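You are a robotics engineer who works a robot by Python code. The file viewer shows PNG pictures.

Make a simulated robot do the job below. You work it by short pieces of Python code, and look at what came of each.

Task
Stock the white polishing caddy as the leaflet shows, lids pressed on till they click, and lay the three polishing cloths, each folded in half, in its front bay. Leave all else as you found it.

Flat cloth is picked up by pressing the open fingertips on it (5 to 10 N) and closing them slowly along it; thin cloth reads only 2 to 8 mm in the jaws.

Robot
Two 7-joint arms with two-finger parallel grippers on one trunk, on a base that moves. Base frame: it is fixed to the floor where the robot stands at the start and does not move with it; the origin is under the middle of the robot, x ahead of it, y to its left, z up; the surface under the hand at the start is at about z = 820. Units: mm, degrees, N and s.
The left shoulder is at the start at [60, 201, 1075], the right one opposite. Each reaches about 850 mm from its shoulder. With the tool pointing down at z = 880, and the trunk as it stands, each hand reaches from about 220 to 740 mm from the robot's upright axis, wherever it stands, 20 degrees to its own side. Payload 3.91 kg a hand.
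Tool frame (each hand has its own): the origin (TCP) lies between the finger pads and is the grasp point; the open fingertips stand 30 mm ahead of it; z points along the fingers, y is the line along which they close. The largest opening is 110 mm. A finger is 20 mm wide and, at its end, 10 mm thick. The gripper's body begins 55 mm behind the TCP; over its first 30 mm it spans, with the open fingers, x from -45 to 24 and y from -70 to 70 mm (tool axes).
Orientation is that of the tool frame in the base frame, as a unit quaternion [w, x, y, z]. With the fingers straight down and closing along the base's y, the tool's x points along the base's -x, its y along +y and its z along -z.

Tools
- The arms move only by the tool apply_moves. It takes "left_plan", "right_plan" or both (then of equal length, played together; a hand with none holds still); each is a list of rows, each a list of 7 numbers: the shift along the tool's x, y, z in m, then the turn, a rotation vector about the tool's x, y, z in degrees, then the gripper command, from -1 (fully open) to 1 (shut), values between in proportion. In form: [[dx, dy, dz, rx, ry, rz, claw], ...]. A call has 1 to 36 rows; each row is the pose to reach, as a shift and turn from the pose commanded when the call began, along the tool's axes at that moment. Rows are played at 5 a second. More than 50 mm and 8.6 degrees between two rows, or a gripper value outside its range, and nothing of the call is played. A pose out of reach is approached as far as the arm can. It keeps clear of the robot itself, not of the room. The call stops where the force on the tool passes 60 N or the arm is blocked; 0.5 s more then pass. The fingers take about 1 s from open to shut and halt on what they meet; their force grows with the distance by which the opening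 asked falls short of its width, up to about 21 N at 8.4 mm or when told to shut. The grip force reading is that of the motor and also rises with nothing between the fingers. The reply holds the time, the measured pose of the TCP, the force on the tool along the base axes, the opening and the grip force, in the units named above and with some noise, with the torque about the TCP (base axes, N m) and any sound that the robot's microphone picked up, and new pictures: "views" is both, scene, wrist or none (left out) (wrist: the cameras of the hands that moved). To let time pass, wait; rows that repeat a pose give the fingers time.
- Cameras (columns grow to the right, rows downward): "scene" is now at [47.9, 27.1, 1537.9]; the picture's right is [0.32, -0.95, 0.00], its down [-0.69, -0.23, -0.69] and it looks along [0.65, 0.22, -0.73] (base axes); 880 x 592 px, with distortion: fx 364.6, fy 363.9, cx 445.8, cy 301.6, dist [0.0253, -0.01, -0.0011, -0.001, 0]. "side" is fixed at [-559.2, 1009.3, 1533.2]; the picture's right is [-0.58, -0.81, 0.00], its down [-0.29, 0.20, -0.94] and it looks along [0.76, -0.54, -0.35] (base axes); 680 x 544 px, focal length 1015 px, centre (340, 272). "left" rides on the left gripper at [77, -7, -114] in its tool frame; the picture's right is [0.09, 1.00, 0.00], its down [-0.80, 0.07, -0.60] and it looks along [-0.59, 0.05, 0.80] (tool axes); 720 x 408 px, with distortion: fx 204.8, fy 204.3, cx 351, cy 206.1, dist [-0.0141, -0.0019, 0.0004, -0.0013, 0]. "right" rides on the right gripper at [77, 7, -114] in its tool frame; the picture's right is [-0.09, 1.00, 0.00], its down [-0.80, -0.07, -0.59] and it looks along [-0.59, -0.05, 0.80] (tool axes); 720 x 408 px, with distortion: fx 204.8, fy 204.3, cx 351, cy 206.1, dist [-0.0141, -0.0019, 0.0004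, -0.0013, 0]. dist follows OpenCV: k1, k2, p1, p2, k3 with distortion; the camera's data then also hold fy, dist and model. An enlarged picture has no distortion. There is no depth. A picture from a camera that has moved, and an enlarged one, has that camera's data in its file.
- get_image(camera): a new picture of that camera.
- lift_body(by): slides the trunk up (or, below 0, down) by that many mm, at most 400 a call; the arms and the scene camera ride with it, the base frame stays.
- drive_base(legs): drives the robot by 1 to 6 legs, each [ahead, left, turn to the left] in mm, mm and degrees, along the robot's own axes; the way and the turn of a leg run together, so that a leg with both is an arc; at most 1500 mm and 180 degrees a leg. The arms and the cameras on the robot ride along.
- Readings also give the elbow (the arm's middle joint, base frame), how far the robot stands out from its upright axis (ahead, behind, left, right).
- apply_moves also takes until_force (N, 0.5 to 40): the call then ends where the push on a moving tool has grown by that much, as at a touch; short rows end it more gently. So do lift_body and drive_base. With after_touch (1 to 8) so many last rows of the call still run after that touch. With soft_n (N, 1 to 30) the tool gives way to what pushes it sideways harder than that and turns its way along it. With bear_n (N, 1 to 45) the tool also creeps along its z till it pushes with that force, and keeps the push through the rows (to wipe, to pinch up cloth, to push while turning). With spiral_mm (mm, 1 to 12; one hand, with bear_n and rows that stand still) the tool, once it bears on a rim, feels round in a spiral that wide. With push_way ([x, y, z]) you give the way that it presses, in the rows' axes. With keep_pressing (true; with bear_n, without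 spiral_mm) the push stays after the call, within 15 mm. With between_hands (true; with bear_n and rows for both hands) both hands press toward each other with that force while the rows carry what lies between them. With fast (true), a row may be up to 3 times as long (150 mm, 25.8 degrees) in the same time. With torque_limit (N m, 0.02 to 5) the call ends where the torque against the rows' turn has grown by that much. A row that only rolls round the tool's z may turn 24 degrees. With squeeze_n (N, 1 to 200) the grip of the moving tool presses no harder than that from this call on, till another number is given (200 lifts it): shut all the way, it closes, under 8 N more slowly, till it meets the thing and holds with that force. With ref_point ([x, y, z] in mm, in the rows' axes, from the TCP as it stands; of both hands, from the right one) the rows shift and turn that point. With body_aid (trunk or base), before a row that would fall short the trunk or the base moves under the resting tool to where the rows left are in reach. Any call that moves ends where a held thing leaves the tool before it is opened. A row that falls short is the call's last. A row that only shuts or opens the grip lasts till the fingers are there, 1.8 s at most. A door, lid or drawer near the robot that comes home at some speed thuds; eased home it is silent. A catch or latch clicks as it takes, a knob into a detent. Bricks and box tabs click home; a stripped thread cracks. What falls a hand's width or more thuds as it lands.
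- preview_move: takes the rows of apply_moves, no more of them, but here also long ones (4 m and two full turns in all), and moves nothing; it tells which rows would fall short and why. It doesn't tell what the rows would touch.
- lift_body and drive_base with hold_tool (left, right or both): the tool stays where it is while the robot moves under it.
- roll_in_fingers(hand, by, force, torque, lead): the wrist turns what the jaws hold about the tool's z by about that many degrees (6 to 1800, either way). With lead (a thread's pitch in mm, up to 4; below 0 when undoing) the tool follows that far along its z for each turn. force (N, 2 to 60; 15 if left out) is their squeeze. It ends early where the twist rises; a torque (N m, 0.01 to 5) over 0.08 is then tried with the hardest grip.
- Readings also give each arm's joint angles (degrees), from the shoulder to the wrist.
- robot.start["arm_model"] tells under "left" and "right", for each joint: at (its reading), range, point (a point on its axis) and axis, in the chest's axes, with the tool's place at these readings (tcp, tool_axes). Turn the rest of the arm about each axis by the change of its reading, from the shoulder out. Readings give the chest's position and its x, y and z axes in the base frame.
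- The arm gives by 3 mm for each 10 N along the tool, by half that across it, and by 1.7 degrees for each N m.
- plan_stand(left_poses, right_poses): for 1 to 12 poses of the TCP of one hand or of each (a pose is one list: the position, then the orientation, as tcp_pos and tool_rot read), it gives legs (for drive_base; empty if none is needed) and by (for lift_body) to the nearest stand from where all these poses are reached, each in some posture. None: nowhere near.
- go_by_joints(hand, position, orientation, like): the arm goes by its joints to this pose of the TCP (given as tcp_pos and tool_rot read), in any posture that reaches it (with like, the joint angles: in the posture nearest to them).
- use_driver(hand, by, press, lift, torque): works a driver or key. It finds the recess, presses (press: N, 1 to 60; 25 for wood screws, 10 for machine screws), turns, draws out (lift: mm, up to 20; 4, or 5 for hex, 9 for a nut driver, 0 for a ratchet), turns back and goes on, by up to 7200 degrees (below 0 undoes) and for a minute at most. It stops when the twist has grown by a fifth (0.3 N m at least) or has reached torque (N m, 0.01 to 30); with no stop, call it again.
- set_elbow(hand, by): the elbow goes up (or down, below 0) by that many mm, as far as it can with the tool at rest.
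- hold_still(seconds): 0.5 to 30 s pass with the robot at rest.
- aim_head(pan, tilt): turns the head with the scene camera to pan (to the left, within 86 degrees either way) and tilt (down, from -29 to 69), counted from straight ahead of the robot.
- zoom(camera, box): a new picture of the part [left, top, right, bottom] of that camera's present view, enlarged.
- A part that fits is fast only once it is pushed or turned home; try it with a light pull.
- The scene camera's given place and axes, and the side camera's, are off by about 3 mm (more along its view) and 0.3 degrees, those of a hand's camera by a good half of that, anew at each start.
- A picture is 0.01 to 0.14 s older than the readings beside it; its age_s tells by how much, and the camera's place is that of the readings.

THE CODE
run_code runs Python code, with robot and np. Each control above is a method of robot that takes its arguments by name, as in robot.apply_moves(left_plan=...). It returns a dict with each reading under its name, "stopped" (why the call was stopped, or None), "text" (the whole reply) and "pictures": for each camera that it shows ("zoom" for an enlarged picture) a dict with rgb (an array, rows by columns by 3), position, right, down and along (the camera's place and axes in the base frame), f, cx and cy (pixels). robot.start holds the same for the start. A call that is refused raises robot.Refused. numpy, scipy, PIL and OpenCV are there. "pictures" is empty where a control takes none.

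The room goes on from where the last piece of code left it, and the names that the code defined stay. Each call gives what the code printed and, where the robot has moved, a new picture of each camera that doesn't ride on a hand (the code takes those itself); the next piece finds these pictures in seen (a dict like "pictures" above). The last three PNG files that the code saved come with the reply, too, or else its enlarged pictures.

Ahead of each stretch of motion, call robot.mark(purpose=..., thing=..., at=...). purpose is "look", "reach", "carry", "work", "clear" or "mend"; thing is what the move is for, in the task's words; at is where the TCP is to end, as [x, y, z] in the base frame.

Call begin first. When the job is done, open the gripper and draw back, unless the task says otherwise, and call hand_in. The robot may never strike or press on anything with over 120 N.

Request:
begin()

```text
The code runs in /workdir/runs/start0.
time: 0.0
left_tcp_pos: [332.6, 341.2, 1075.9]
left_tool_rot: [-0.001, 0.0, 1.0, -0.001]
left_wrist_force: [0.0, 0.0, 0.0]
left_ft_torque: [0.0, 0.0, 0.0]
left_width: 110.1
left_finger_force: 0.0
left_joint angles: [1.7, -3.4, -10.2, 111.1, -21.6, 69.3, -4.7]
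left_elbow: [40.0, 317.0, 1392.0]
right_tcp_pos: [445.0, -11.8, 1077.7]
right_tool_rot: [-0.002, 0.0, 1.0, -0.001]
right_wrist_force: [0.0, 0.0, 0.0]
right_ft_torque: [0.0, 0.0, 0.0]
right_width: 110.1
right_finger_force: 0.2
right_joint angles: [-44.7, 34.1, -17.4, 85.9, -8.1, 71.4, 32.6]
right_elbow: [195.0, -172.0, 1383.0]
trunk travel left (down, up): [-519.0, 71.0]
robot x, y, heading: [0.5, 3.5, 0.1]
stands out: [500.0, 290.0, 410.0, 300.0]
chest position: [1.5, 0.9, 1074.6]
chest axes: [[1.0, 0.0, -0.0014], [0.0, 1.0, -0.0008], [0.0014, 0.0008, 1.0]]
head pan, tilt: [18.8, 46.5]
at 0 s; pictures: scene, side
```

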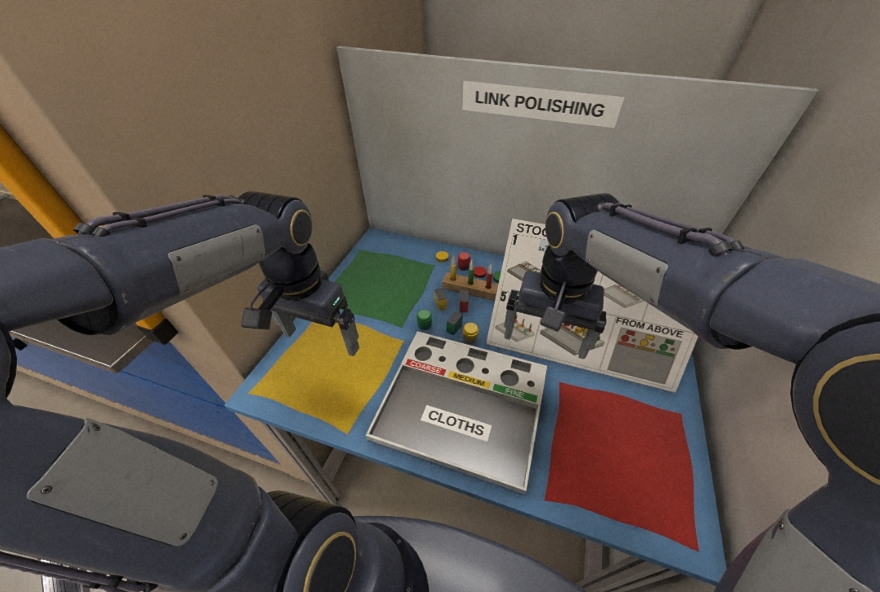

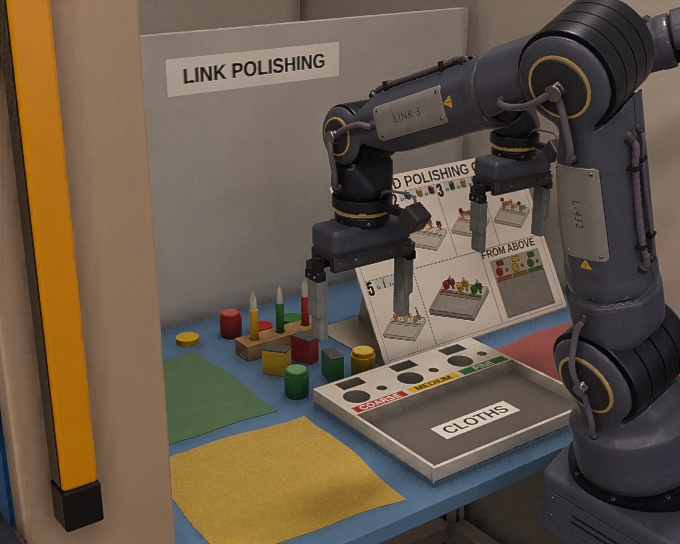

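```python
import pickle, os
from PIL import Image
print(robot.start.keys())
print(robot.start["arm_model"])
def save(p,name):
    Image.fromarray(p['rgb']).save(name)
z=robot.zoom(camera="side", box=[350,150,580,370]); print(z['text']); save(z['pictures']['zoom'],'a.png')
z=robot.zoom(camera="scene", box=[480,200,710,400]); save(z['pictures']['zoom'],'b.png')
z=robot.zoom(camera="scene", box=[400,240,560,400]); save(z['pictures']['zoom'],'c.png')
print({k:v for k,v in z['pictures']['zoom'].items() if k!='rgb'})
```

```text
dict_keys(['stopped', 'text', 'time', 'left_tcp_pos', 'left_tool_rot', 'left_wrist_force', 'left_ft_torque', 'left_width', 'left_finger_force', 'left_joint angles', 'left_elbow', 'right_tcp_pos', 'right_tool_rot', 'right_wrist_force', 'right_ft_torque', 'right_width', 'right_finger_force', 'right_joint angles', 'right_elbow', 'trunk travel left (down, up)', 'robot x, y, heading', 'stands out', 'chest position', 'chest axes', 'head pan, tilt', 'pictures', 'arm_model'])
{'left': {'at': [1.73, -3.38, -10.15, 111.11, -21.65, 69.3, -4.66], 'range': [[-129.0, 129.0], [-84.0, 118.0], [-147.0, 147.0], [2.0, 152.0], [-164.0, 164.0], [-115.0, 115.0], [-172.0, 172.0]], 'point': [[58.7, 145.5, -150.8], [58.5, 200.5, 0.5], [52.4, 235.0, 95.6], [38.2, 315.4, 317.7], [131.4, 323.1, 282.6], [329.3, 339.3, 208.0], [329.4, 339.3, 138.0]], 'axis': [[-0.0013, 0.3421, 0.9397], [-0.0297, 0.9392, -0.342], [0.0602, -0.3399, -0.9386], [-0.2051, 0.916, -0.3449], [-0.933, -0.0765, 0.3517], [-0.0815, 0.9967, 0.0005], [-0.0018, -0.0006, 1.0]], 'slides': [False, False, False, False, False, False, False], 'tcp': [329.7, 339.4, 3.0], 'tool_axes': [[-1.0, -0.0003, -0.0018], [-0.0003, 1.0, 0.0006], [0.0018, 0.0006, -1.0]]}, 'right': {'at': [-44.71, 34.15, -17.42, 85.94, -8.12, 71.42,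 32.57], 'range': [[-129.0, 129.0], [-84.0, 118.0], [-147.0, 147.0], [2.0, 152.0], [-164.0, 164.0], [-115.0, 115.0], [-172.0, 172.0]], 'point': [[58.7, -147.0, -151.0], [58.5, -202.3, 0.1], [98.9, -193.5, 92.8], [193.0, -173.1, 308.9], [272.7, -122.0, 277.1], [442.1, -13.7, 209.5], [442.1, -13.6, 139.5]], 'axis': [[0.0013, 0.3437, -0.9391], [-0.7039, 0.6674, 0.2433], [0.3977, 0.0865, 0.9134], [-0.4954, 0.8582, 0.1345], [0.7985, 0.5109, -0.3185], [-0.5388, 0.8425, 0.0006], [-0.0001, 0.0007, -1.0]], 'slides': [False, False, False, False, False, False, False], 'tcp': [442.1, -13.5, 4.5], 'tool_axes': [[-1.0, -0.0005, 0.0001], [-0.0005, 1.0, 0.0006], [-0.0001, 0.0007, -1.0]]}}
2.47 times; it has an f, cx and cy of its own
{'position': array([  47.9,   27.1, 1537.9]), 'right': array([ 3.223e-01, -9.466e-01,  3.000e-04]), 'down': array([-0.6878, -0.2344, -0.687 ]), 'along': array([ 0.6504,  0.2212, -0.7266]), 'f': 1335.3, 'cx': 314.9, 'cy': 225.6, 'age_s': 0.033}
at 0 s; pictures: a.png, b.png, c.png
```

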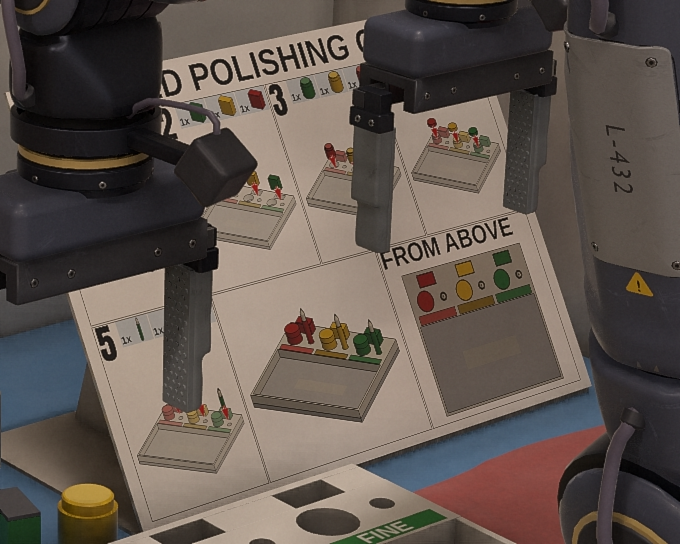

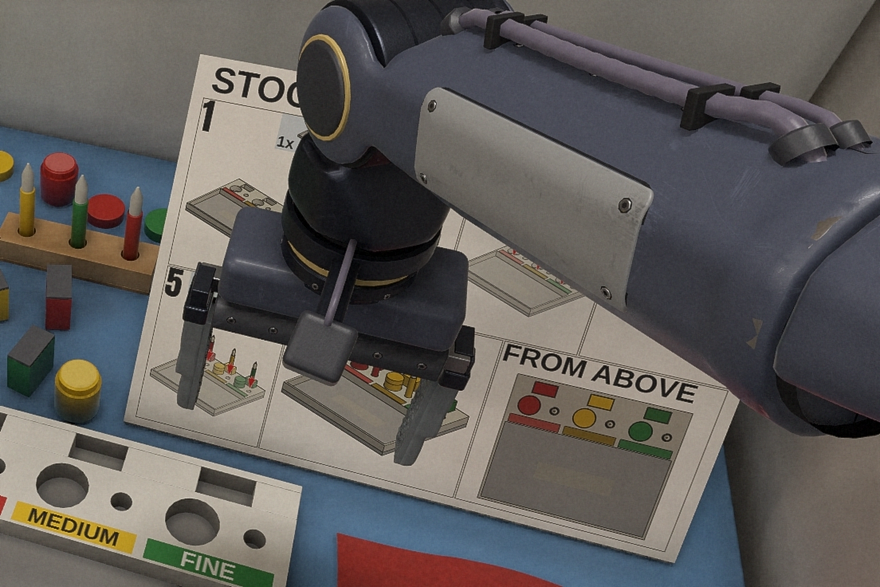

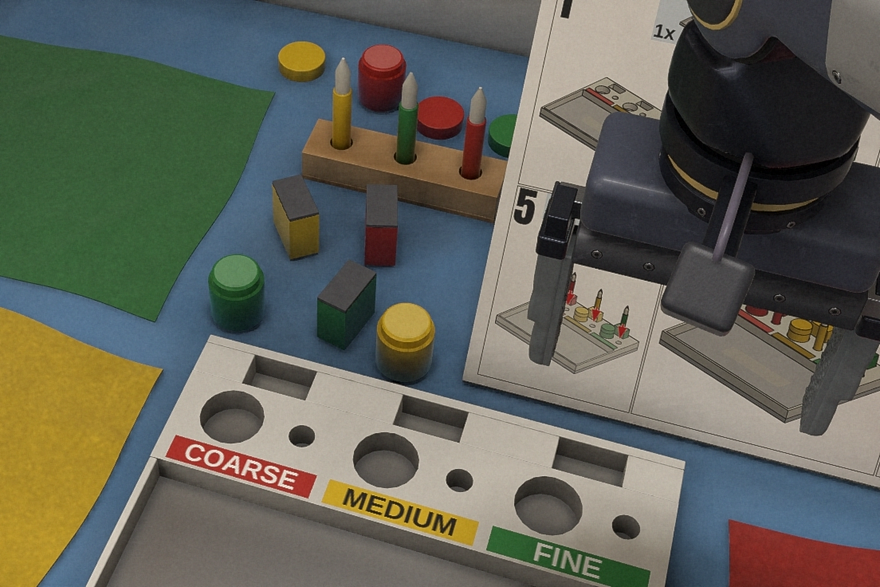

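```python
L=robot.get_image(camera="left"); R=robot.get_image(camera="right")
save(L['pictures']['left'],'a.png'); save(R['pictures']['right'],'b.png')
print({k:v for k,v in R['pictures']['right'].items() if k!='rgb'})
print({k:v for k,v in L['pictures']['left'].items() if k!='rgb'})
print({k:v for k,v in robot.start['pictures']['scene'].items() if k!='rgb'})
print({k:v for k,v in robot.start['pictures']['side'].items() if k!='rgb'})
```

```text
{'position': array([ 368.6,   -4.2, 1192.1]), 'right': array([ 0.0883,  0.9961, -0.0015]), 'down': array([ 0.8028, -0.0703,  0.5921]), 'along': array([ 0.5897, -0.0535, -0.8059]), 'f': 204.8, 'cx': 351.0, 'cy': 206.1, 'fy': 204.3, 'dist': array([-0.0141, -0.0019,  0.0004, -0.0013,  0.    ]), 'model': 'radial', 'age_s': 0.039}
{'position': array([ 256.1,  333.9, 1190.3]), 'right': array([-0.0875,  0.9962, -0.0012]), 'down': array([0.8018, 0.0712, 0.5934]), 'along': array([ 0.5911,  0.051 , -0.8049]), 'f': 204.8, 'cx': 351.0, 'cy': 206.1, 'fy': 204.3, 'dist': array([-0.0141, -0.0019,  0.0004, -0.0013,  0.    ]), 'model': 'radial', 'age_s': 0.054}
{'position': array([  47.9,   27.1, 1537.9]), 'right': array([ 3.223e-01, -9.466e-01,  3.000e-04]), 'down': array([-0.6878, -0.2344, -0.687 ]), 'along': array([ 0.6504,  0.2212, -0.7266]), 'f': 364.6, 'cx': 445.8, 'cy': 301.6, 'fy': 363.9, 'dist': array([ 0.0253, -0.01  , -0.0011, -0.001 ,  0.    ]), 'model': 'radial', 'age_s': 0.033}
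{'position': array([-559.2, 1009.3, 1533.2]), 'right': array([-0.5809, -0.814 ,  0.    ]), 'down': array([-0.2864,  0.2044, -0.9361]), 'along': array([ 0.7619, -0.5438, -0.3519]), 'f': 1015.1, 'cx': 340.0, 'cy': 272.0, 'age_s': 0.089}
at 0 s; pictures: a.png, b.png
```

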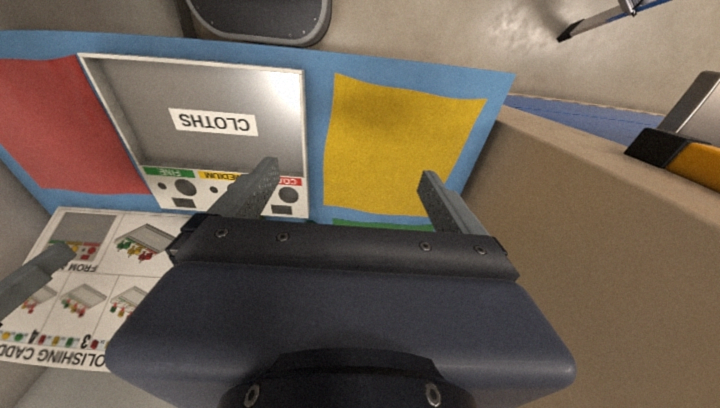

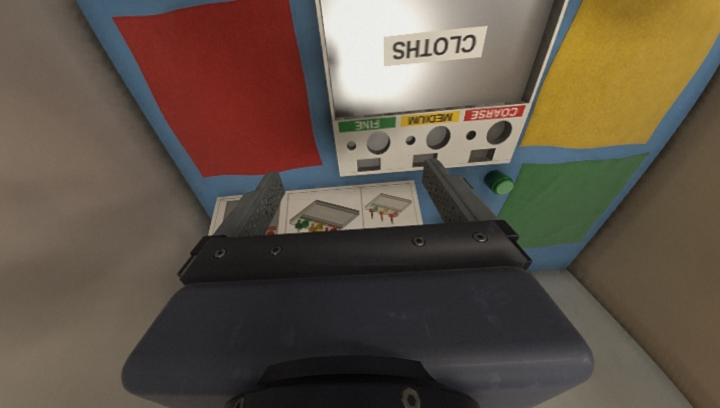

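```python
z=robot.zoom(camera="left", box=[0,200,190,380]); im=z['pictures']['zoom']['rgb'][::-1,::-1]; Image.fromarray(im.copy()).save('a.png')
z=robot.zoom(camera="side", box=[385,160,545,260]); save(z['pictures']['zoom'],'b.png')
z=robot.zoom(camera="side", box=[420,235,570,335]); save(z['pictures']['zoom'],'c.png')
```

```text
at 0 s; pictures: a.png, b.png, c.png
```

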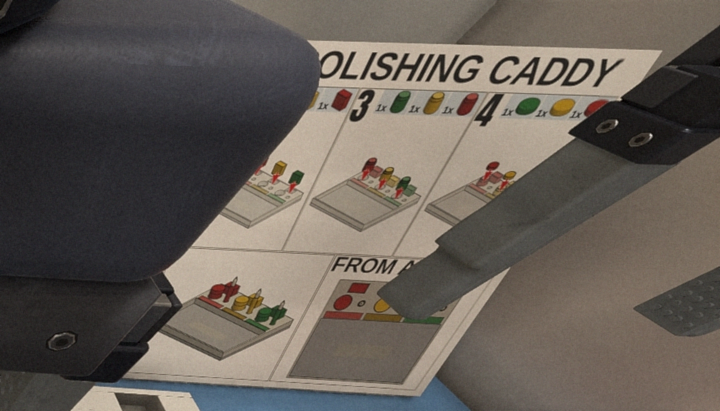

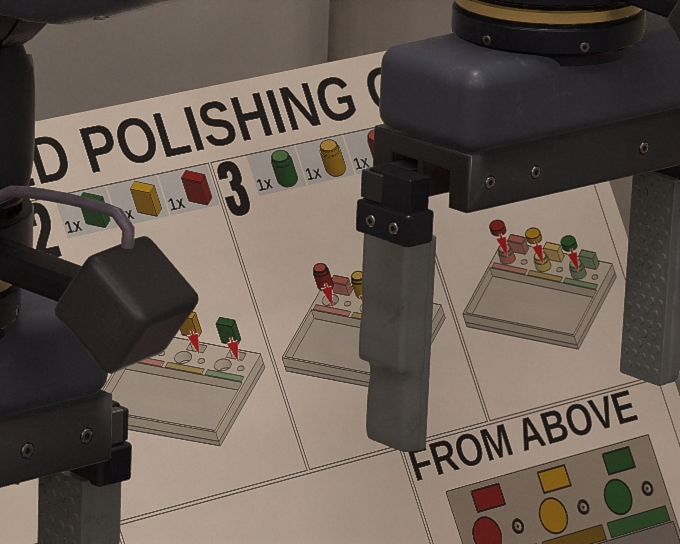

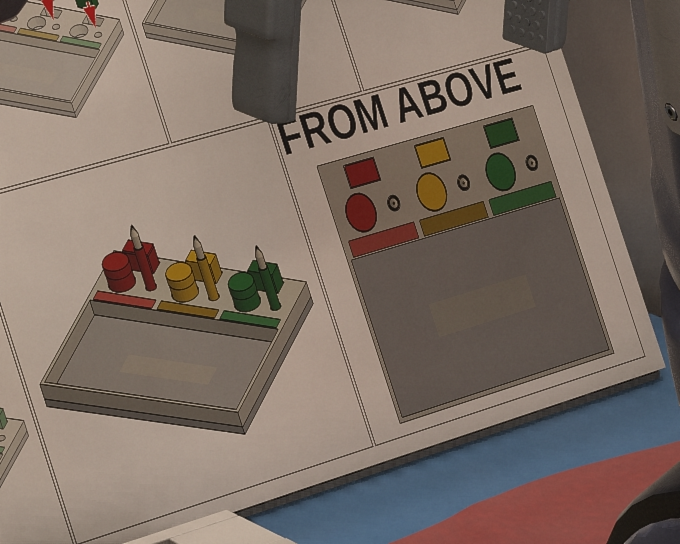

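```python
z=robot.zoom(camera="side", box=[165,280,385,410]); save(z['pictures']['zoom'],'a.png'); Zs=z['pictures']['zoom']
z=robot.zoom(camera="side", box=[420,265,500,329]); save(z['pictures']['zoom'],'b.png')
z=robot.zoom(camera="scene", box=[410,245,510,345]); save(z['pictures']['zoom'],'c.png'); Zc=z['pictures']['zoom']
```

```text
at 0 s; pictures: a.png, b.png, c.png
```

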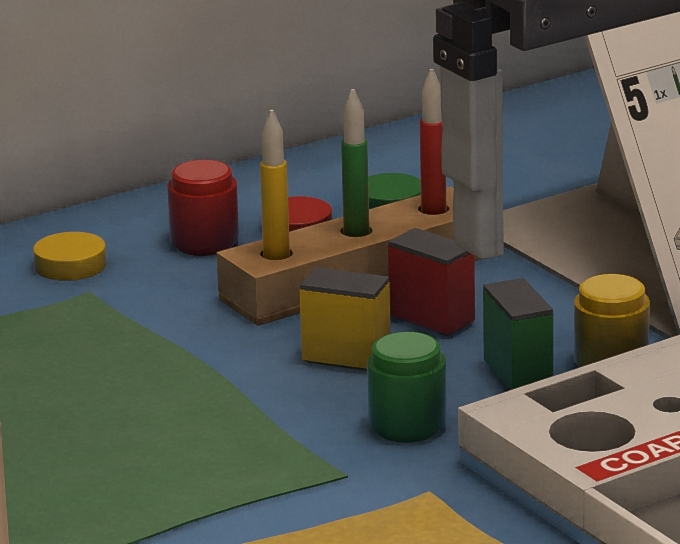

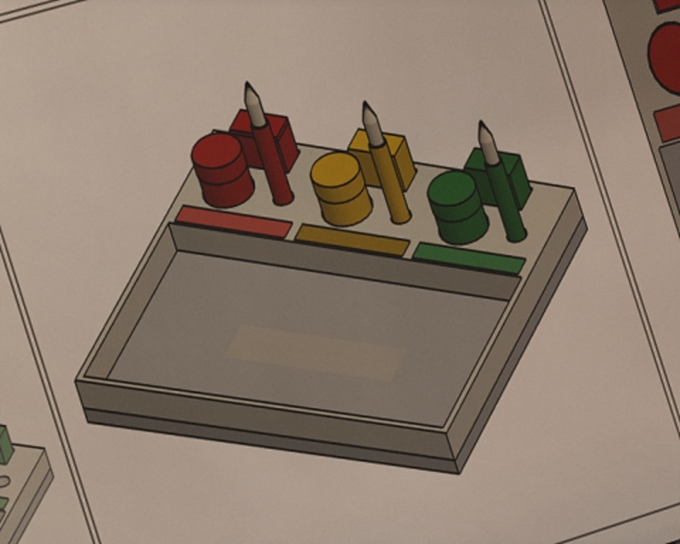

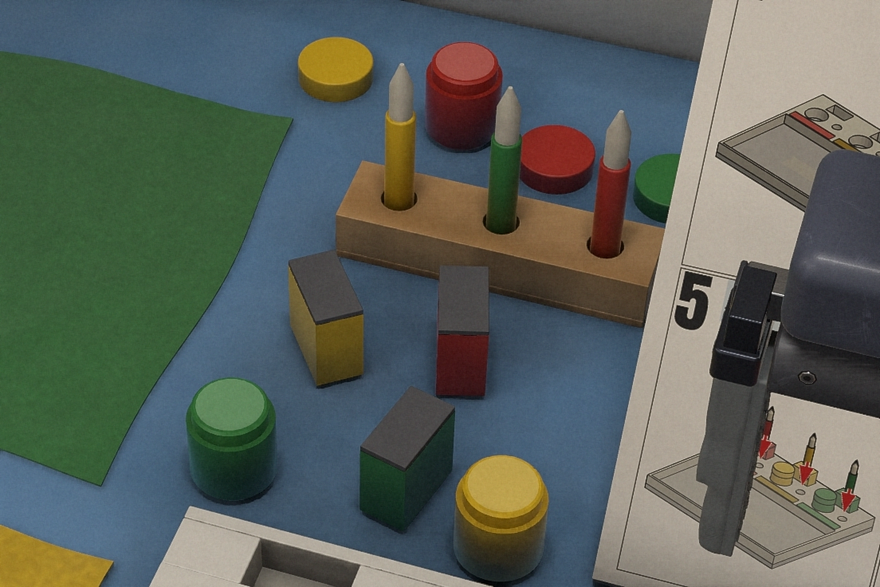

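```python
z=robot.zoom(camera="side", box=[395,180,475,230]); save(z['pictures']['zoom'],'a.png')
z=robot.zoom(camera="side", box=[255,335,355,405]); save(z['pictures']['zoom'],'b.png')
z=robot.zoom(camera="scene", box=[425,283,485,340]); save(z['pictures']['zoom'],'c.png')
```

```text
at 0 s; pictures: a.png, b.png, c.png
```

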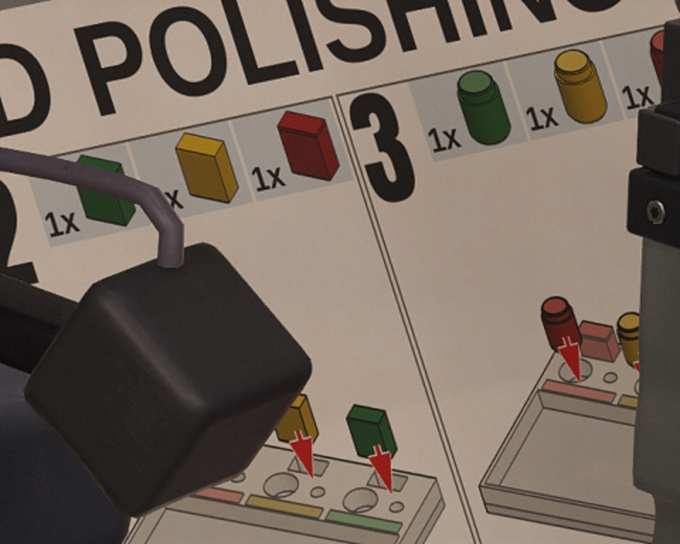

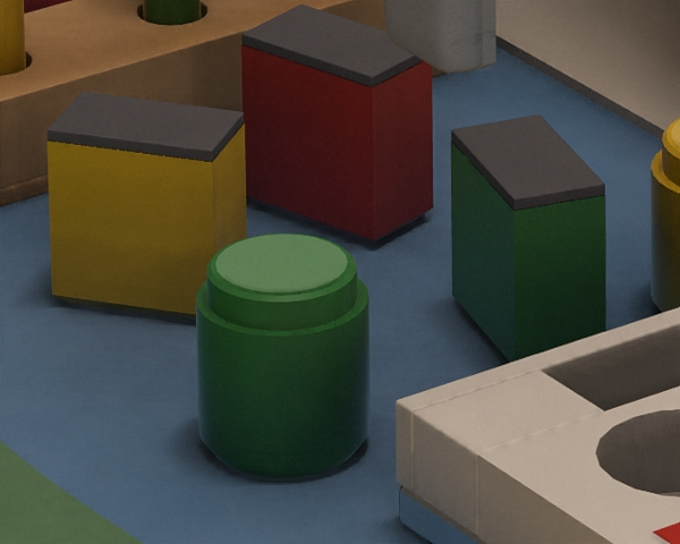

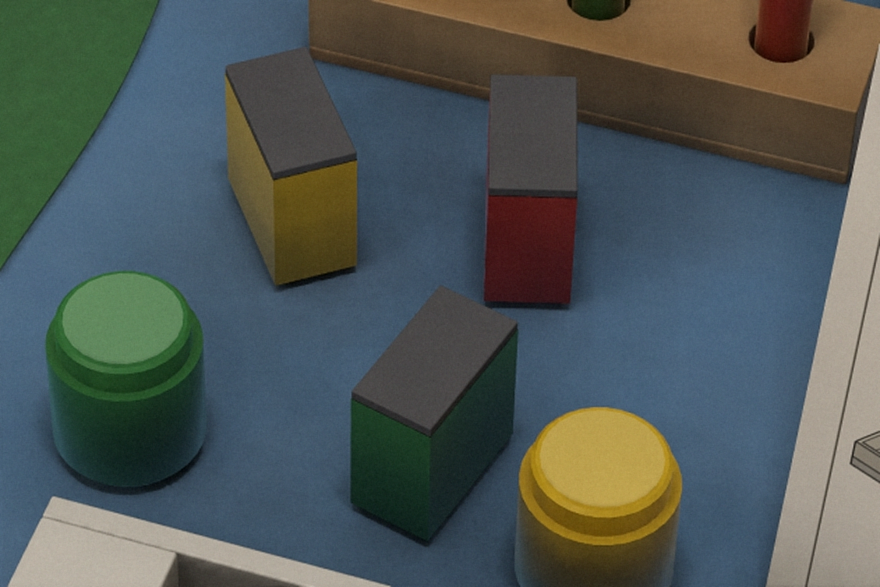

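```python
z=robot.zoom(camera="side", box=[410,188,440,212]); save(z['pictures']['zoom'],'a.png')
z=robot.zoom(camera="side", box=[418,224,448,248]); save(z['pictures']['zoom'],'b.png')
z=robot.zoom(camera="left", box=[95,305,135,365]); im=z['pictures']['zoom']['rgb'][::-1,::-1]; Image.fromarray(im.copy()).save('c.png')
```

```text
at 0 s; pictures: a.png, b.png, c.png
```

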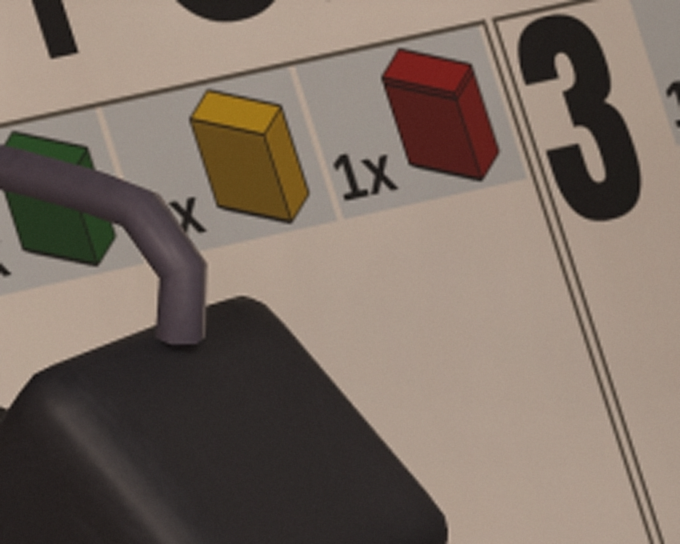

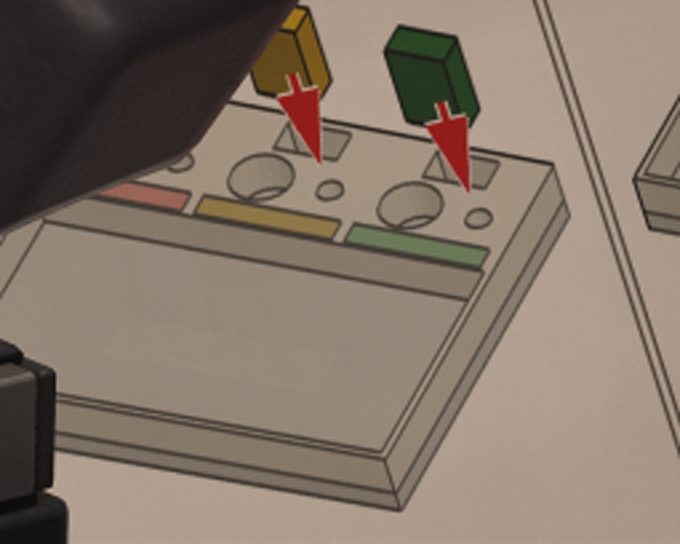

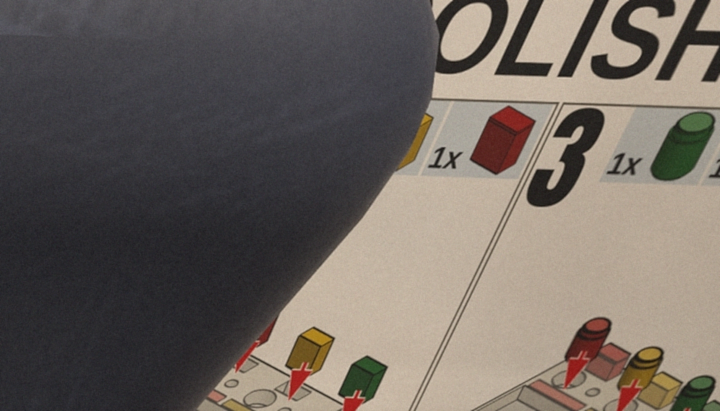

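```python
import cv2
from scipy.spatial.transform import Rotation as Rot
from scipy.optimize import least_squares
np.set_printoptions(precision=1,suppress=True)
def ray(p,u,v):
    fx=p['f']; fy=p.get('fy',fx)
    if 'dist' in p and p.get('dist') is not None:
        K=np.array([[fx,0,p['cx']],[0,fy,p['cy']],[0,0,1.]])
        x,y=cv2.undistortPoints(np.array([[[u,v]]],float),K,np.array(p['dist'],float))[0,0]
    else: x=(u-p['cx'])/fx; y=(v-p['cy'])/fy
    d=np.array(p['along'])+x*np.array(p['right'])+y*np.array(p['down'])
    return np.array(p['position'],float), d/np.linalg.norm(d)
def onz(p,u,v,z):
    o,d=ray(p,u,v); return o+d*(z-o[2])/d[2]
def proj(p,X):
    X=np.atleast_2d(np.array(X,float))-p['position']
    c=np.stack([X@p['right'],X@p['down'],X@p['along']],1)
    fx=p['f']; fy=p.get('fy',fx)
    if 'dist' in p and p.get('dist') is not None:
        K=np.array([[fx,0,p['cx']],[0,fy,p['cy']],[0,0,1.]])
        return cv2.projectPoints(c,np.zeros(3),np.zeros(3),K,np.array(p['dist'],float))[0][:,0]
    return np.stack([p['cx']+fx*c[:,0]/c[:,2],p['cy']+fy*c[:,1]/c[:,2]],1)
def tri(*obs):
    A=np.zeros((3,3)); b=np.zeros(3); rs=[]
    for p,u,v in obs:
        o,d=ray(p,u,v); M=np.eye(3)-np.outer(d,d); A+=M; b+=M@o; rs.append((o,M))
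    X=np.linalg.solve(A,b)
    return X,[round(float(np.linalg.norm(M@(X-o))),1) for o,M in rs]
def Z(cam,box,name=None):
    p=robot.zoom(camera=cam,box=box)['pictures']['zoom']
    if name: save(p,name)
    return p
S1=Z('scene',[405,322,555,422],'a.png')
D1=Z('side',[305,325,515,425],'b.png')
R1=Z('right',[325,95,535,205],'c.png')
for p in (S1,D1,R1): print(p['rgb'].shape,p['f'],p['cx'],p['cy'])
```

```text
(587, 880, 3) 2138.9 239.7 -120.0
(544, 680, 3) 3287.0 113.3 -61.5
(411, 720, 3) 687.5 87.2 398.8
at 0 s; pictures: a.png, b.png, c.png
```

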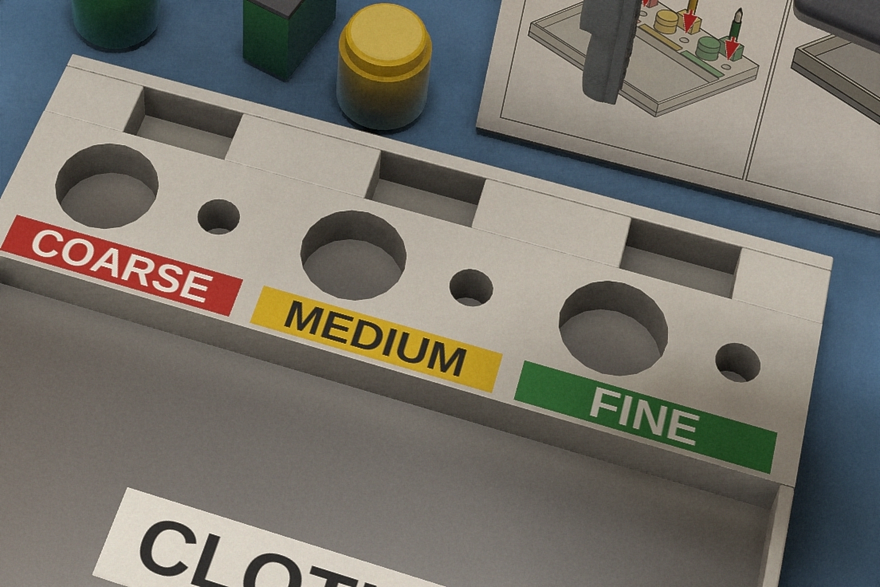

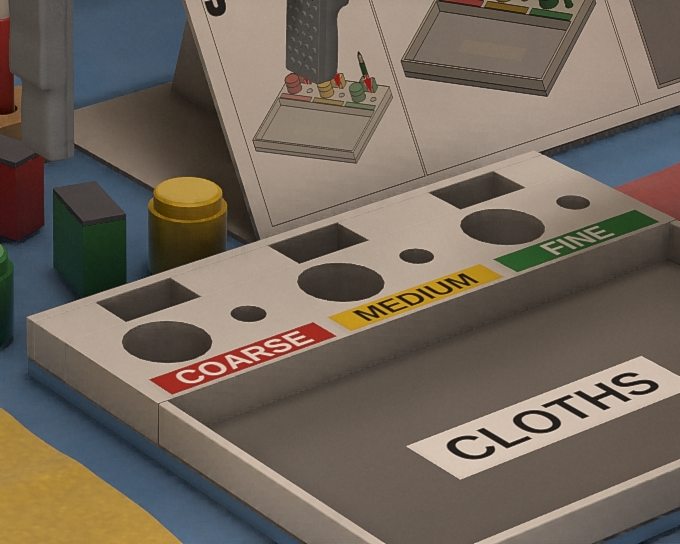

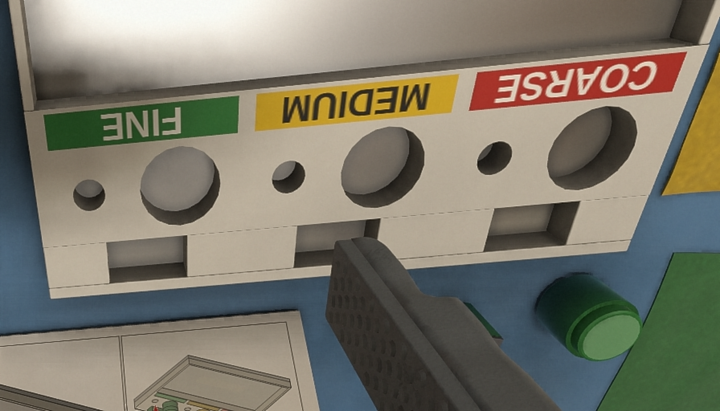

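```python
L1=Z('left',[135,150,325,230],'a.png')
pts={
'cornerBL':[(S1,72,54),(D1,27,316),(R1,627,251)],
'cornerBR':[(S1,832,257),(D1,539,151),(R1,51,298)],
'penR':[(S1,218.5,216.5),(D1,248.5,313.5),(R1,494.5,158.5)],
'penY':[(S1,471.5,287.5),(D1,416.5,256),(R1,288.5,177)],
'penG':[(S1,738,362.5),(D1,573,202.5),(R1,89,195)],
'jarR':[(S1,107,185.5),(D1,167.5,341.5),(R1,592,148)],
'jarY':[(S1,354,255),(D1,341,282),(R1,383,167)],
'jarG':[(S1,613.5,328),(D1,502.5,226.5),(R1,180,185.5)],
'rR1':[(S1,143,86),(D1,98,305),(R1,565,244)],
'rR2':[(S1,243,113),(D1,170,278),(R1,484,251)],
'rG1':[(S1,629,218),(D1,430,193),(R1,187,276)],
'rG2':[(S1,742,248),(D1,492,171),(R1,109,282)],
}
for k,o in pts.items():
    print(k,*tri(*o),'| sc+side',*tri(o[0],o[1]),'| sc+R',*tri(o[0],o[2]),'| side+R',*tri(o[1],o[2]))
```

```text
cornerBL [546.7 268.5 850.9] [1.3, 0.5, 0.9] | sc+side [546.1 268.9 851.7] [0.8, 0.8] | sc+R [548.5 270.2 848.3] [0.9, 0.9] | side+R [546.6 267.8 850.5] [0.1, 0.1]
cornerBR [545.9 -40.4 852.9] [1.8, 1.9, 0.3] | sc+side [545.5 -40.1 853.1] [1.9, 1.9] | sc+R [542.  -39.1 860.8] [0.5, 0.5] | side+R [545.7 -41.2 852. ] [1.0, 1.0]
penR [490.6 185.5 851. ] [1.2, 0.5, 0.7] | sc+side [490.2 185.9 851.6] [0.8, 0.8] | sc+R [491.5 186.2 849.6] [0.9, 0.9] | side+R [490.4 184.9 850.6] [0.0, 0.0]
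penY [490.8  85.5 851.3] [1.1, 0.5, 0.7] | sc+side [490.7  85.9 851.6] [0.7, 0.7] | sc+R [490.8  85.6 851.8] [0.9, 0.9] | side+R [490.6  85.1 850.9] [0.1, 0.1]
penG [491.  -14.2 851.7] [1.0, 0.5, 0.6] | sc+side [491.  -13.8 851.8] [0.7, 0.7] | sc+R [489.4 -13.9 855.4] [0.6, 0.6] | side+R [490.9 -14.6 851.2] [0.0, 0.0]
jarR [489.9 231.3 851. ] [1.3, 0.4, 0.9] | sc+side [489.9 231.7 851.5] [0.9, 0.9] | sc+R [490.4 231.8 850.4] [1.1, 1.1] | side+R [489.6 230.9 850.5] [0.2, 0.2]
jarY [490.2 131.5 851.3] [1.1, 0.3, 0.8] | sc+side [490.5 131.7 851.5] [0.7, 0.7] | sc+R [489.8 131.2 852.4] [0.9, 0.9] | side+R [489.9 131.2 850.9] [0.2, 0.2]
jarG [490.5  31.7 851.7] [1.0, 0.3, 0.8] | sc+side [490.7  32.1 851.9] [0.6, 0.6] | sc+R [489.   31.6 855. ] [0.8, 0.8] | side+R [490.2  31.4 851.3] [0.3, 0.3]
rR1 [540.  234.8 850.1] [2.2, 1.5, 0.8] | sc+side [539.6 235.3 850.8] [1.8, 1.8] | sc+R [542.  236.4 848. ] [1.3, 1.3] | side+R [539.6 234.  849.4] [0.4, 0.4]
rR2 [540.4 192.7 850.7] [1.3, 0.5, 0.9] | sc+side [540.4 193.  851.2] [0.9, 0.9] | sc+R [541.1 193.2 850. ] [1.1, 1.1] | side+R [540.1 192.3 850.3] [0.2, 0.2]
rG1 [540.1  35.4 851.7] [1.7, 0.9, 0.9] | sc+side [539.3  36.3 852.5] [1.2, 1.2] | sc+R [541.3  35.8 850.6] [1.3, 1.3] | side+R [540.2  34.5 851. ] [0.2, 0.2]
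rG2 [541.   -7.2 851.3] [0.9, 0.3, 1.2] | sc+side [541.3  -6.7 851.5] [0.3, 0.3] | sc+R [536.9  -7.1 858. ] [0.8, 0.8] | side+R [540.9  -7.6 850.9] [0.7, 0.7]
at 0 s; pictures: a.png
```

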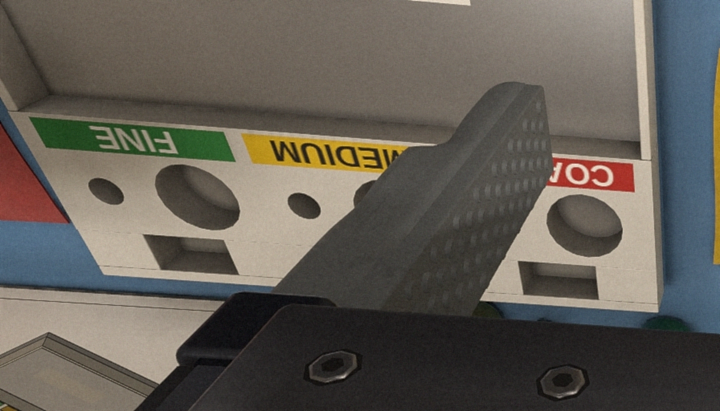

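```python
S2=Z('scene',[410,245,510,345],'a.png')
D2=Z('side',[170,285,325,370],'b.png')
D3=Z('side',[255,325,385,410],'c.png')
for p in (S2,D2,D3): print(p['rgb'].shape,p['f'],p['cx'],p['cy'])
```

```text
(587, 880, 3) 2135.4 356.7 331.9
(544, 680, 3) 4453.4 745.8 28.5
(544, 680, 3) 5309.8 444.6 -227.5
at 0 s; pictures: a.png, b.png, c.png
```

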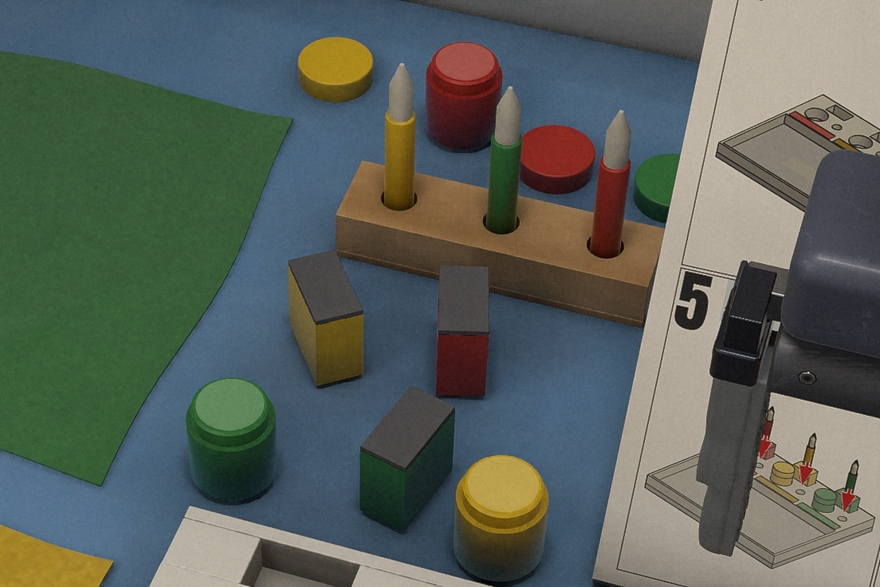

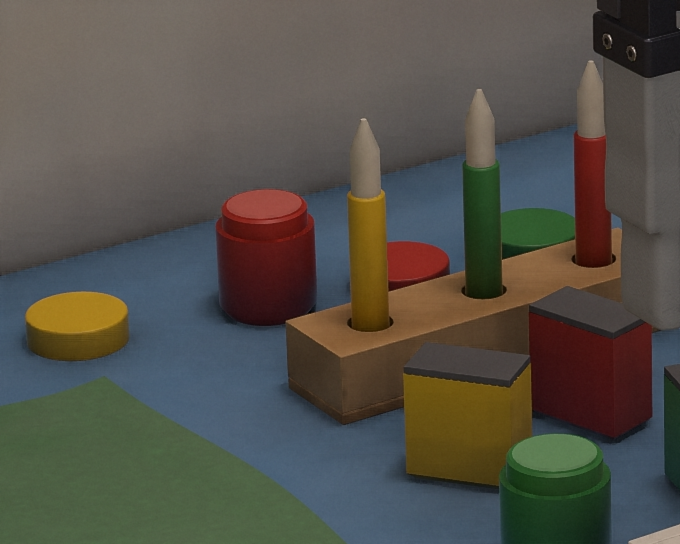

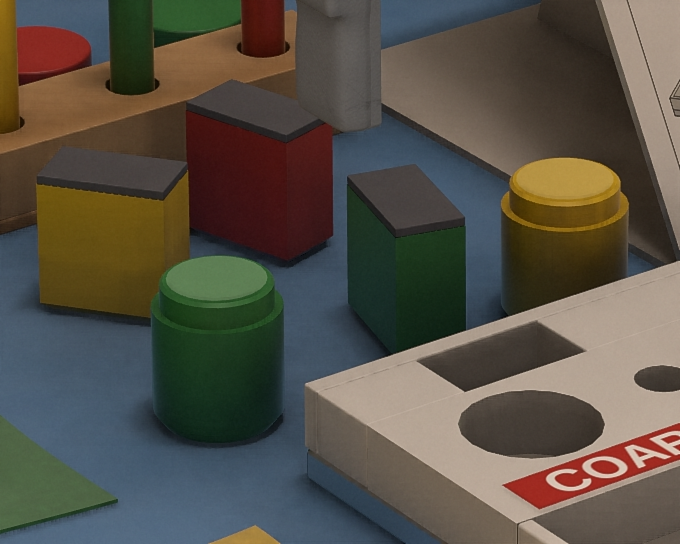

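```python
obs={
'lidY':[(S2,335.5,61.5),(D2,77,312)],
'jarR_top':[(S2,466,62),(D2,264.5,205)],
'lidR':[(S2,557.5,151),(D2,404,260)],
'penYtip':[(S2,402,64),(D2,363.5,119)],
'penGtip':[(S2,511,87.5),(D2,479,90)],
'penRtip':[(S2,622,111),(D2,591,61)],
'penYsh':[(S2,400.5,116),(D2,367,194)],
'penGsh':[(S2,506.5,140),(D2,481.5,164)],
'holeY':[(S2,399,200),(D2,370.5,323)],
'holeG':[(S2,502,223),(D2,484,291)],
'holeR':[(S2,605,247),(D2,594,260)],
'jarG_top':[(S2,231.5,404),(D3,217,278.5)],
'jarY_top':[(S2,501.5,484),(D3,565,177.5)],
'bY1':[(S2,289,261),(D3,37,174)],
'bY2':[(S2,335,251),(D3,59,148)],
'bY3':[(S2,363,311),(D3,188,160)],
'bY4':[(S2,316,321),(D3,168,187)],
'bR1':[(S2,440,266),(D3,186,101)],
'bR2':[(S2,488,267),(D3,232,80)],
'bR3':[(S2,489,332),(D3,331,116)],
'bR4':[(S2,438,331),(D3,287,137)],
'bG1':[(S2,412,387),(D3,348,175)],
'bG2':[(S2,455,405),(D3,415,165)],
'bG3':[(S2,405,467),(D3,465,218)],
'bG4':[(S2,361,447),(D3,396,230)],
'rack1':[(S2,362,161),(D2,286,321)],
'rack2':[(S2,336,214),(D2,342,357)],
'rack2b':[(S2,337,252),(D2,344,422)],
'clothGc':[(S2,103,486),(D3,118,500)],
'clothGc2':[(S2,293,118),(D2,106,376)],
}
P={}
for k,o in obs.items():
    X,r=tri(*o); P[k]=X; print(k,X,r)
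for c in 'YRG':
    q=np.array([P['b%s%d'%(c,i)] for i in (1,2,3,4)])
    print(c,q.mean(0),[round(float(np.linalg.norm(q[i]-q[(i+1)%4])),1) for i in range(4)],[round(float(np.degrees(np.arctan2(*(q[(i+1)%4]-q[i])[1::-1]))),1) for i in range(4)])
def width(p,u1,u2,X):
    return abs(u2-u1)/p['f']*((X-p['position'])@p['along'])
print('jar dia',width(D3,151,284,P['jarG_top']),width(D3,501,629,P['jarY_top']),'neck',width(D3,160,275,P['jarG_top']),'lid',width(D2,26,129,P['lidY']),'pen',width(D2,349,387,P['holeY']),'rackhole',width(D2,347,394,P['holeY']))
print('jar hole',width(D3,458,605,np.array([490,231,851])),'penhole',width(D1,230,267,np.array([490,185,851])))
print('lidG',onz(D2,535,226,P['lidY'][2]),onz(S2,672,181,P['lidY'][2]))
```

```text
lidY [856.5 313.6 832.8] [0.6, 0.6]
jarR_top [839.9 239.6 864.8] [0.8, 0.8]
lidR [825.2 186.8 833.7] [1.0, 1.0]
penYtip [752.3 245.4 930.4] [0.7, 0.7]
penGtip [752.7 195.2 930.1] [0.7, 0.7]
penRtip [752.7 145.2 930.5] [0.6, 0.6]
penYsh [751.4 245.3 900.8] [0.6, 0.6]
penGsh [751.6 195.4 900.7] [0.5, 0.5]
holeY [751.7 245.4 848.7] [0.5, 0.5]
holeG [752.5 195.1 848.4] [0.5, 0.5]
holeR [752.  145.5 848.9] [0.6, 0.6]
jarG_top [592.7 267.7 865.1] [0.9, 0.9]
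jarY_top [586.6 148.2 866.6] [0.7, 0.7]
bY1 [680.1 274.  866.2] [0.4, 0.4]
bY2 [694.5 257.3 864.7] [0.2, 0.2]
bY3 [661.1 232.7 866.7] [0.3, 0.3]
bY4 [646.9 249.3 868.2] [0.8, 0.8]
bR1 [698.8 209.2 866.3] [0.4, 0.4]
bR2 [704.8 188.6 866.1] [0.8, 0.8]
bR3 [667.7 177.1 864.7] [1.0, 1.0]
bR4 [660.4 198.1 865.8] [0.8, 0.8]
bG1 [626. 199. 866.] [0.4, 0.4]
bG2 [621.4 178.4 866. ] [1.1, 1.1]
bG3 [582.6 187.9 866.1] [1.0, 1.0]
bG4 [587.6 208.7 865.8] [0.6, 0.6]
rack1 [771.3 270.3 849.1] [0.7, 0.7]
rack2 [731.8 269.8 849.3] [1.0, 1.0]
rack2b [732.7 269.7 823. ] [1.4, 1.4]
clothGc [566.1 318.9 821.6] [0.8, 0.8]
clothGc2 [817.1 322.8 823.6] [1.0, 1.0]
Y [670.7 253.3 866.4] [22.1, 41.5, 21.9, 41.4] [-49.1, -143.6, 130.6, 36.6]
R [682.9 193.3 865.7] [21.4, 38.9, 22.2, 40.0] [-73.7, -162.8, 109.2, 16.1]
G [604.4 193.5 866. ] [21.0, 40.0, 21.4, 39.6] [-102.7, 166.3, 76.3, -14.2]
jar dia 37.97241677838036 37.98737179998539 neck 32.833292703110835 lid 39.39703908528474 pen 14.122813658111843 rackhole 17.46769057713833
jar hole 40.49410644468718 penhole 16.746310313355643
lidG [823.6 125.9 832.8] [824.4 129.  832.8]
at 0 s; pictures: none, as the robot has not moved
```

```python
SC=robot.start['pictures']['scene']; SD=robot.start['pictures']['side']
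LC=L['pictures']['left']; RC=R['pictures']['right']
S3=Z('scene',[215,215,445,445],'a.png')
S4=Z('scene',[480,350,740,592],'b.png')
S5=Z('scene',[350,380,560,520],'c.png')
```

```text
at 0 s; pictures: a.png, b.png, c.png
```

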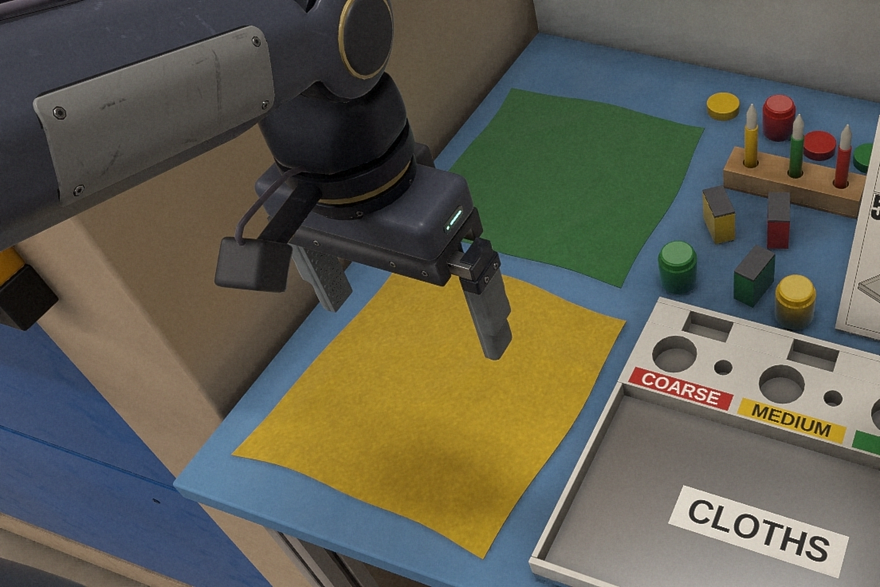

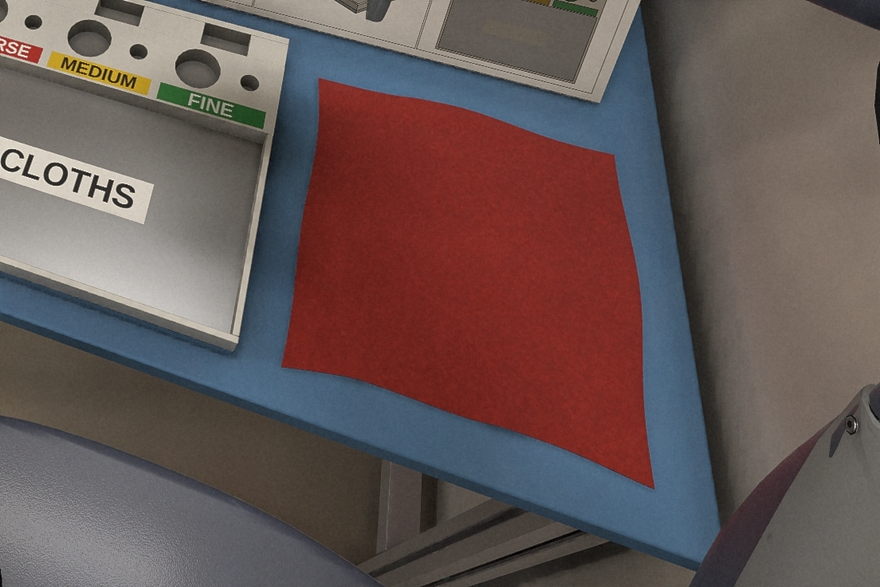

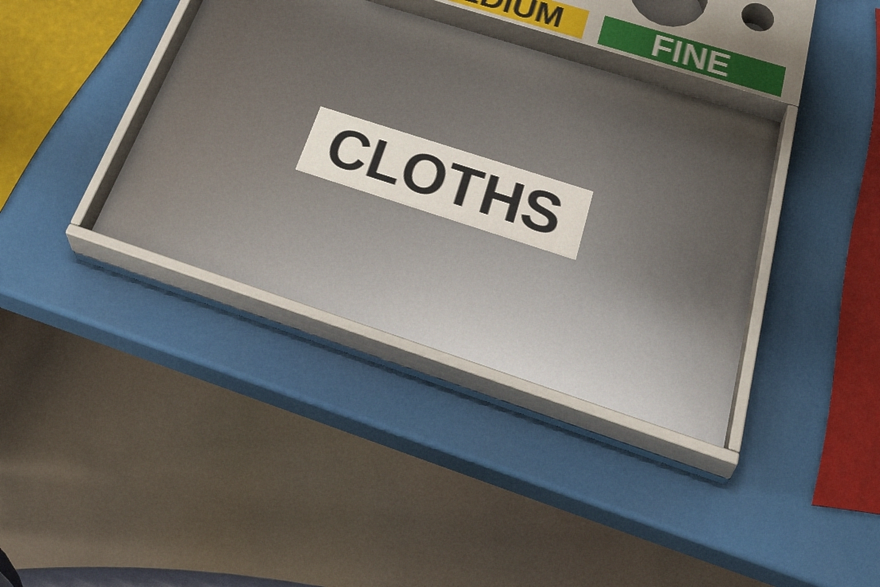

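```python
zt=821
for n,p,u,v,z in [('Y1',S3,233,455,822),('Y2',S3,484,558,822),('Y3',S3,627,321,822),('G1',S3,621,287,822),('G2',S3,704,127,822),('G3',S3,511,89,822),
 ('R1',S4,319,79,822),('R2',S4,615,155,822),('R3',S4,655,489,822),('R4',S4,281,367,822),
 ('tabFL',S3,174,483,821),('tabBL',S3,538,33,821),('tabFR',S4,715,555,821),('tabR',S4,645,40,821),('tabF',S4,0,312,821),
 ('cadFL',S5,66,232,851),('cadFR',S5,738,464,851),('bayBR',S5,787,104,851),('bayFR',S5,727,448,851),('bayFL',S5,80,226,851),
 ('leafBL',S1,477,128,826),('leafBR',S4,600,101,826),('wallB',SC,500,253,821)]:
    print(n,onz(p,u,v,z))
print('leafTL',tri((SC,512.5,219),(SD,352,190)))
print('label',tri((S5,321,106),(D1,407,446)),tri((S5,296,169),(D1,461,479)))
print('cadFL',tri((S5,66,232),(SD,434,469)))
print('Y far left',onz(LC,463,215,822), onz(SD,170,455,822))
print('Y3',tri((S3,627,321),(SD,303,417)),'Y2',tri((S3,484,558),(SD,405,500)))
print('board top',tri((SC,816,89),(SD,467,8)))
print('pillar',onz(S3,222,418,821))
D4=Z('side',[325,150,465,370],'a.png')
S6=Z('scene',[470,200,570,300],'b.png')
D5=Z('side',[380,400,680,544],'c.png')
```

```text
Y1 [290.1 560.4 822. ]
Y2 [279.1 312.4 822. ]
Y3 [530.6 298.1 822. ]
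G1 [567.5 320.4 822. ]
G2 [821.1 325.1 822. ]
G3 [811.4 572.6 822. ]
R1 [535.5 -74.6 822. ]
R2 [ 542.  -323.7  822. ]
R3 [ 289.7 -326.2  822. ]
R4 [283.6 -77.1 822. ]
tabFL [252.9 590.4 821. ]
tabBL [928.1 595.5 821. ]
tabFR [ 263.3 -358.9  821. ]
tabR [ 678.6 -362.2  821. ]
tabF [253.3 130.6 821. ]
cadFL [278.4 267.7 851. ]
cadFR [279.9 -41.7 851. ]
bayBR [449.  -35.2 851. ]
bayFR [284.6 -36.2 851. ]
bayFL [283.  262.9 851. ]
leafBL [583.4 105.7 826. ]
leafBR [ 590.9 -314.   826. ]
wallB [939.9 153.4 821. ]
leafTL (array([ 692.2,  100.1, 1099.9]), [11.1, 11.1])
label (array([382.7, 182.9, 832. ]), [1.1, 1.1]) (array([347.9, 182.6, 832. ]), [1.0, 1.0])
cadFL (array([277.7, 267.3, 850.1]), [1.1, 1.1])
Y far left [529.1 618.5 822. ] [543.9 503.  822. ]
Y3 (array([530.5, 298. , 821. ]), [0.8, 0.8]) Y2 (array([278.7, 312.3, 820.8]), [0.9, 0.9])
board top (array([ 934.4, -357. , 1321.9]), [0.8, 0.8])
pillar [317.4 594.7 821. ]
at 0 s; pictures: a.png, b.png, c.png
```

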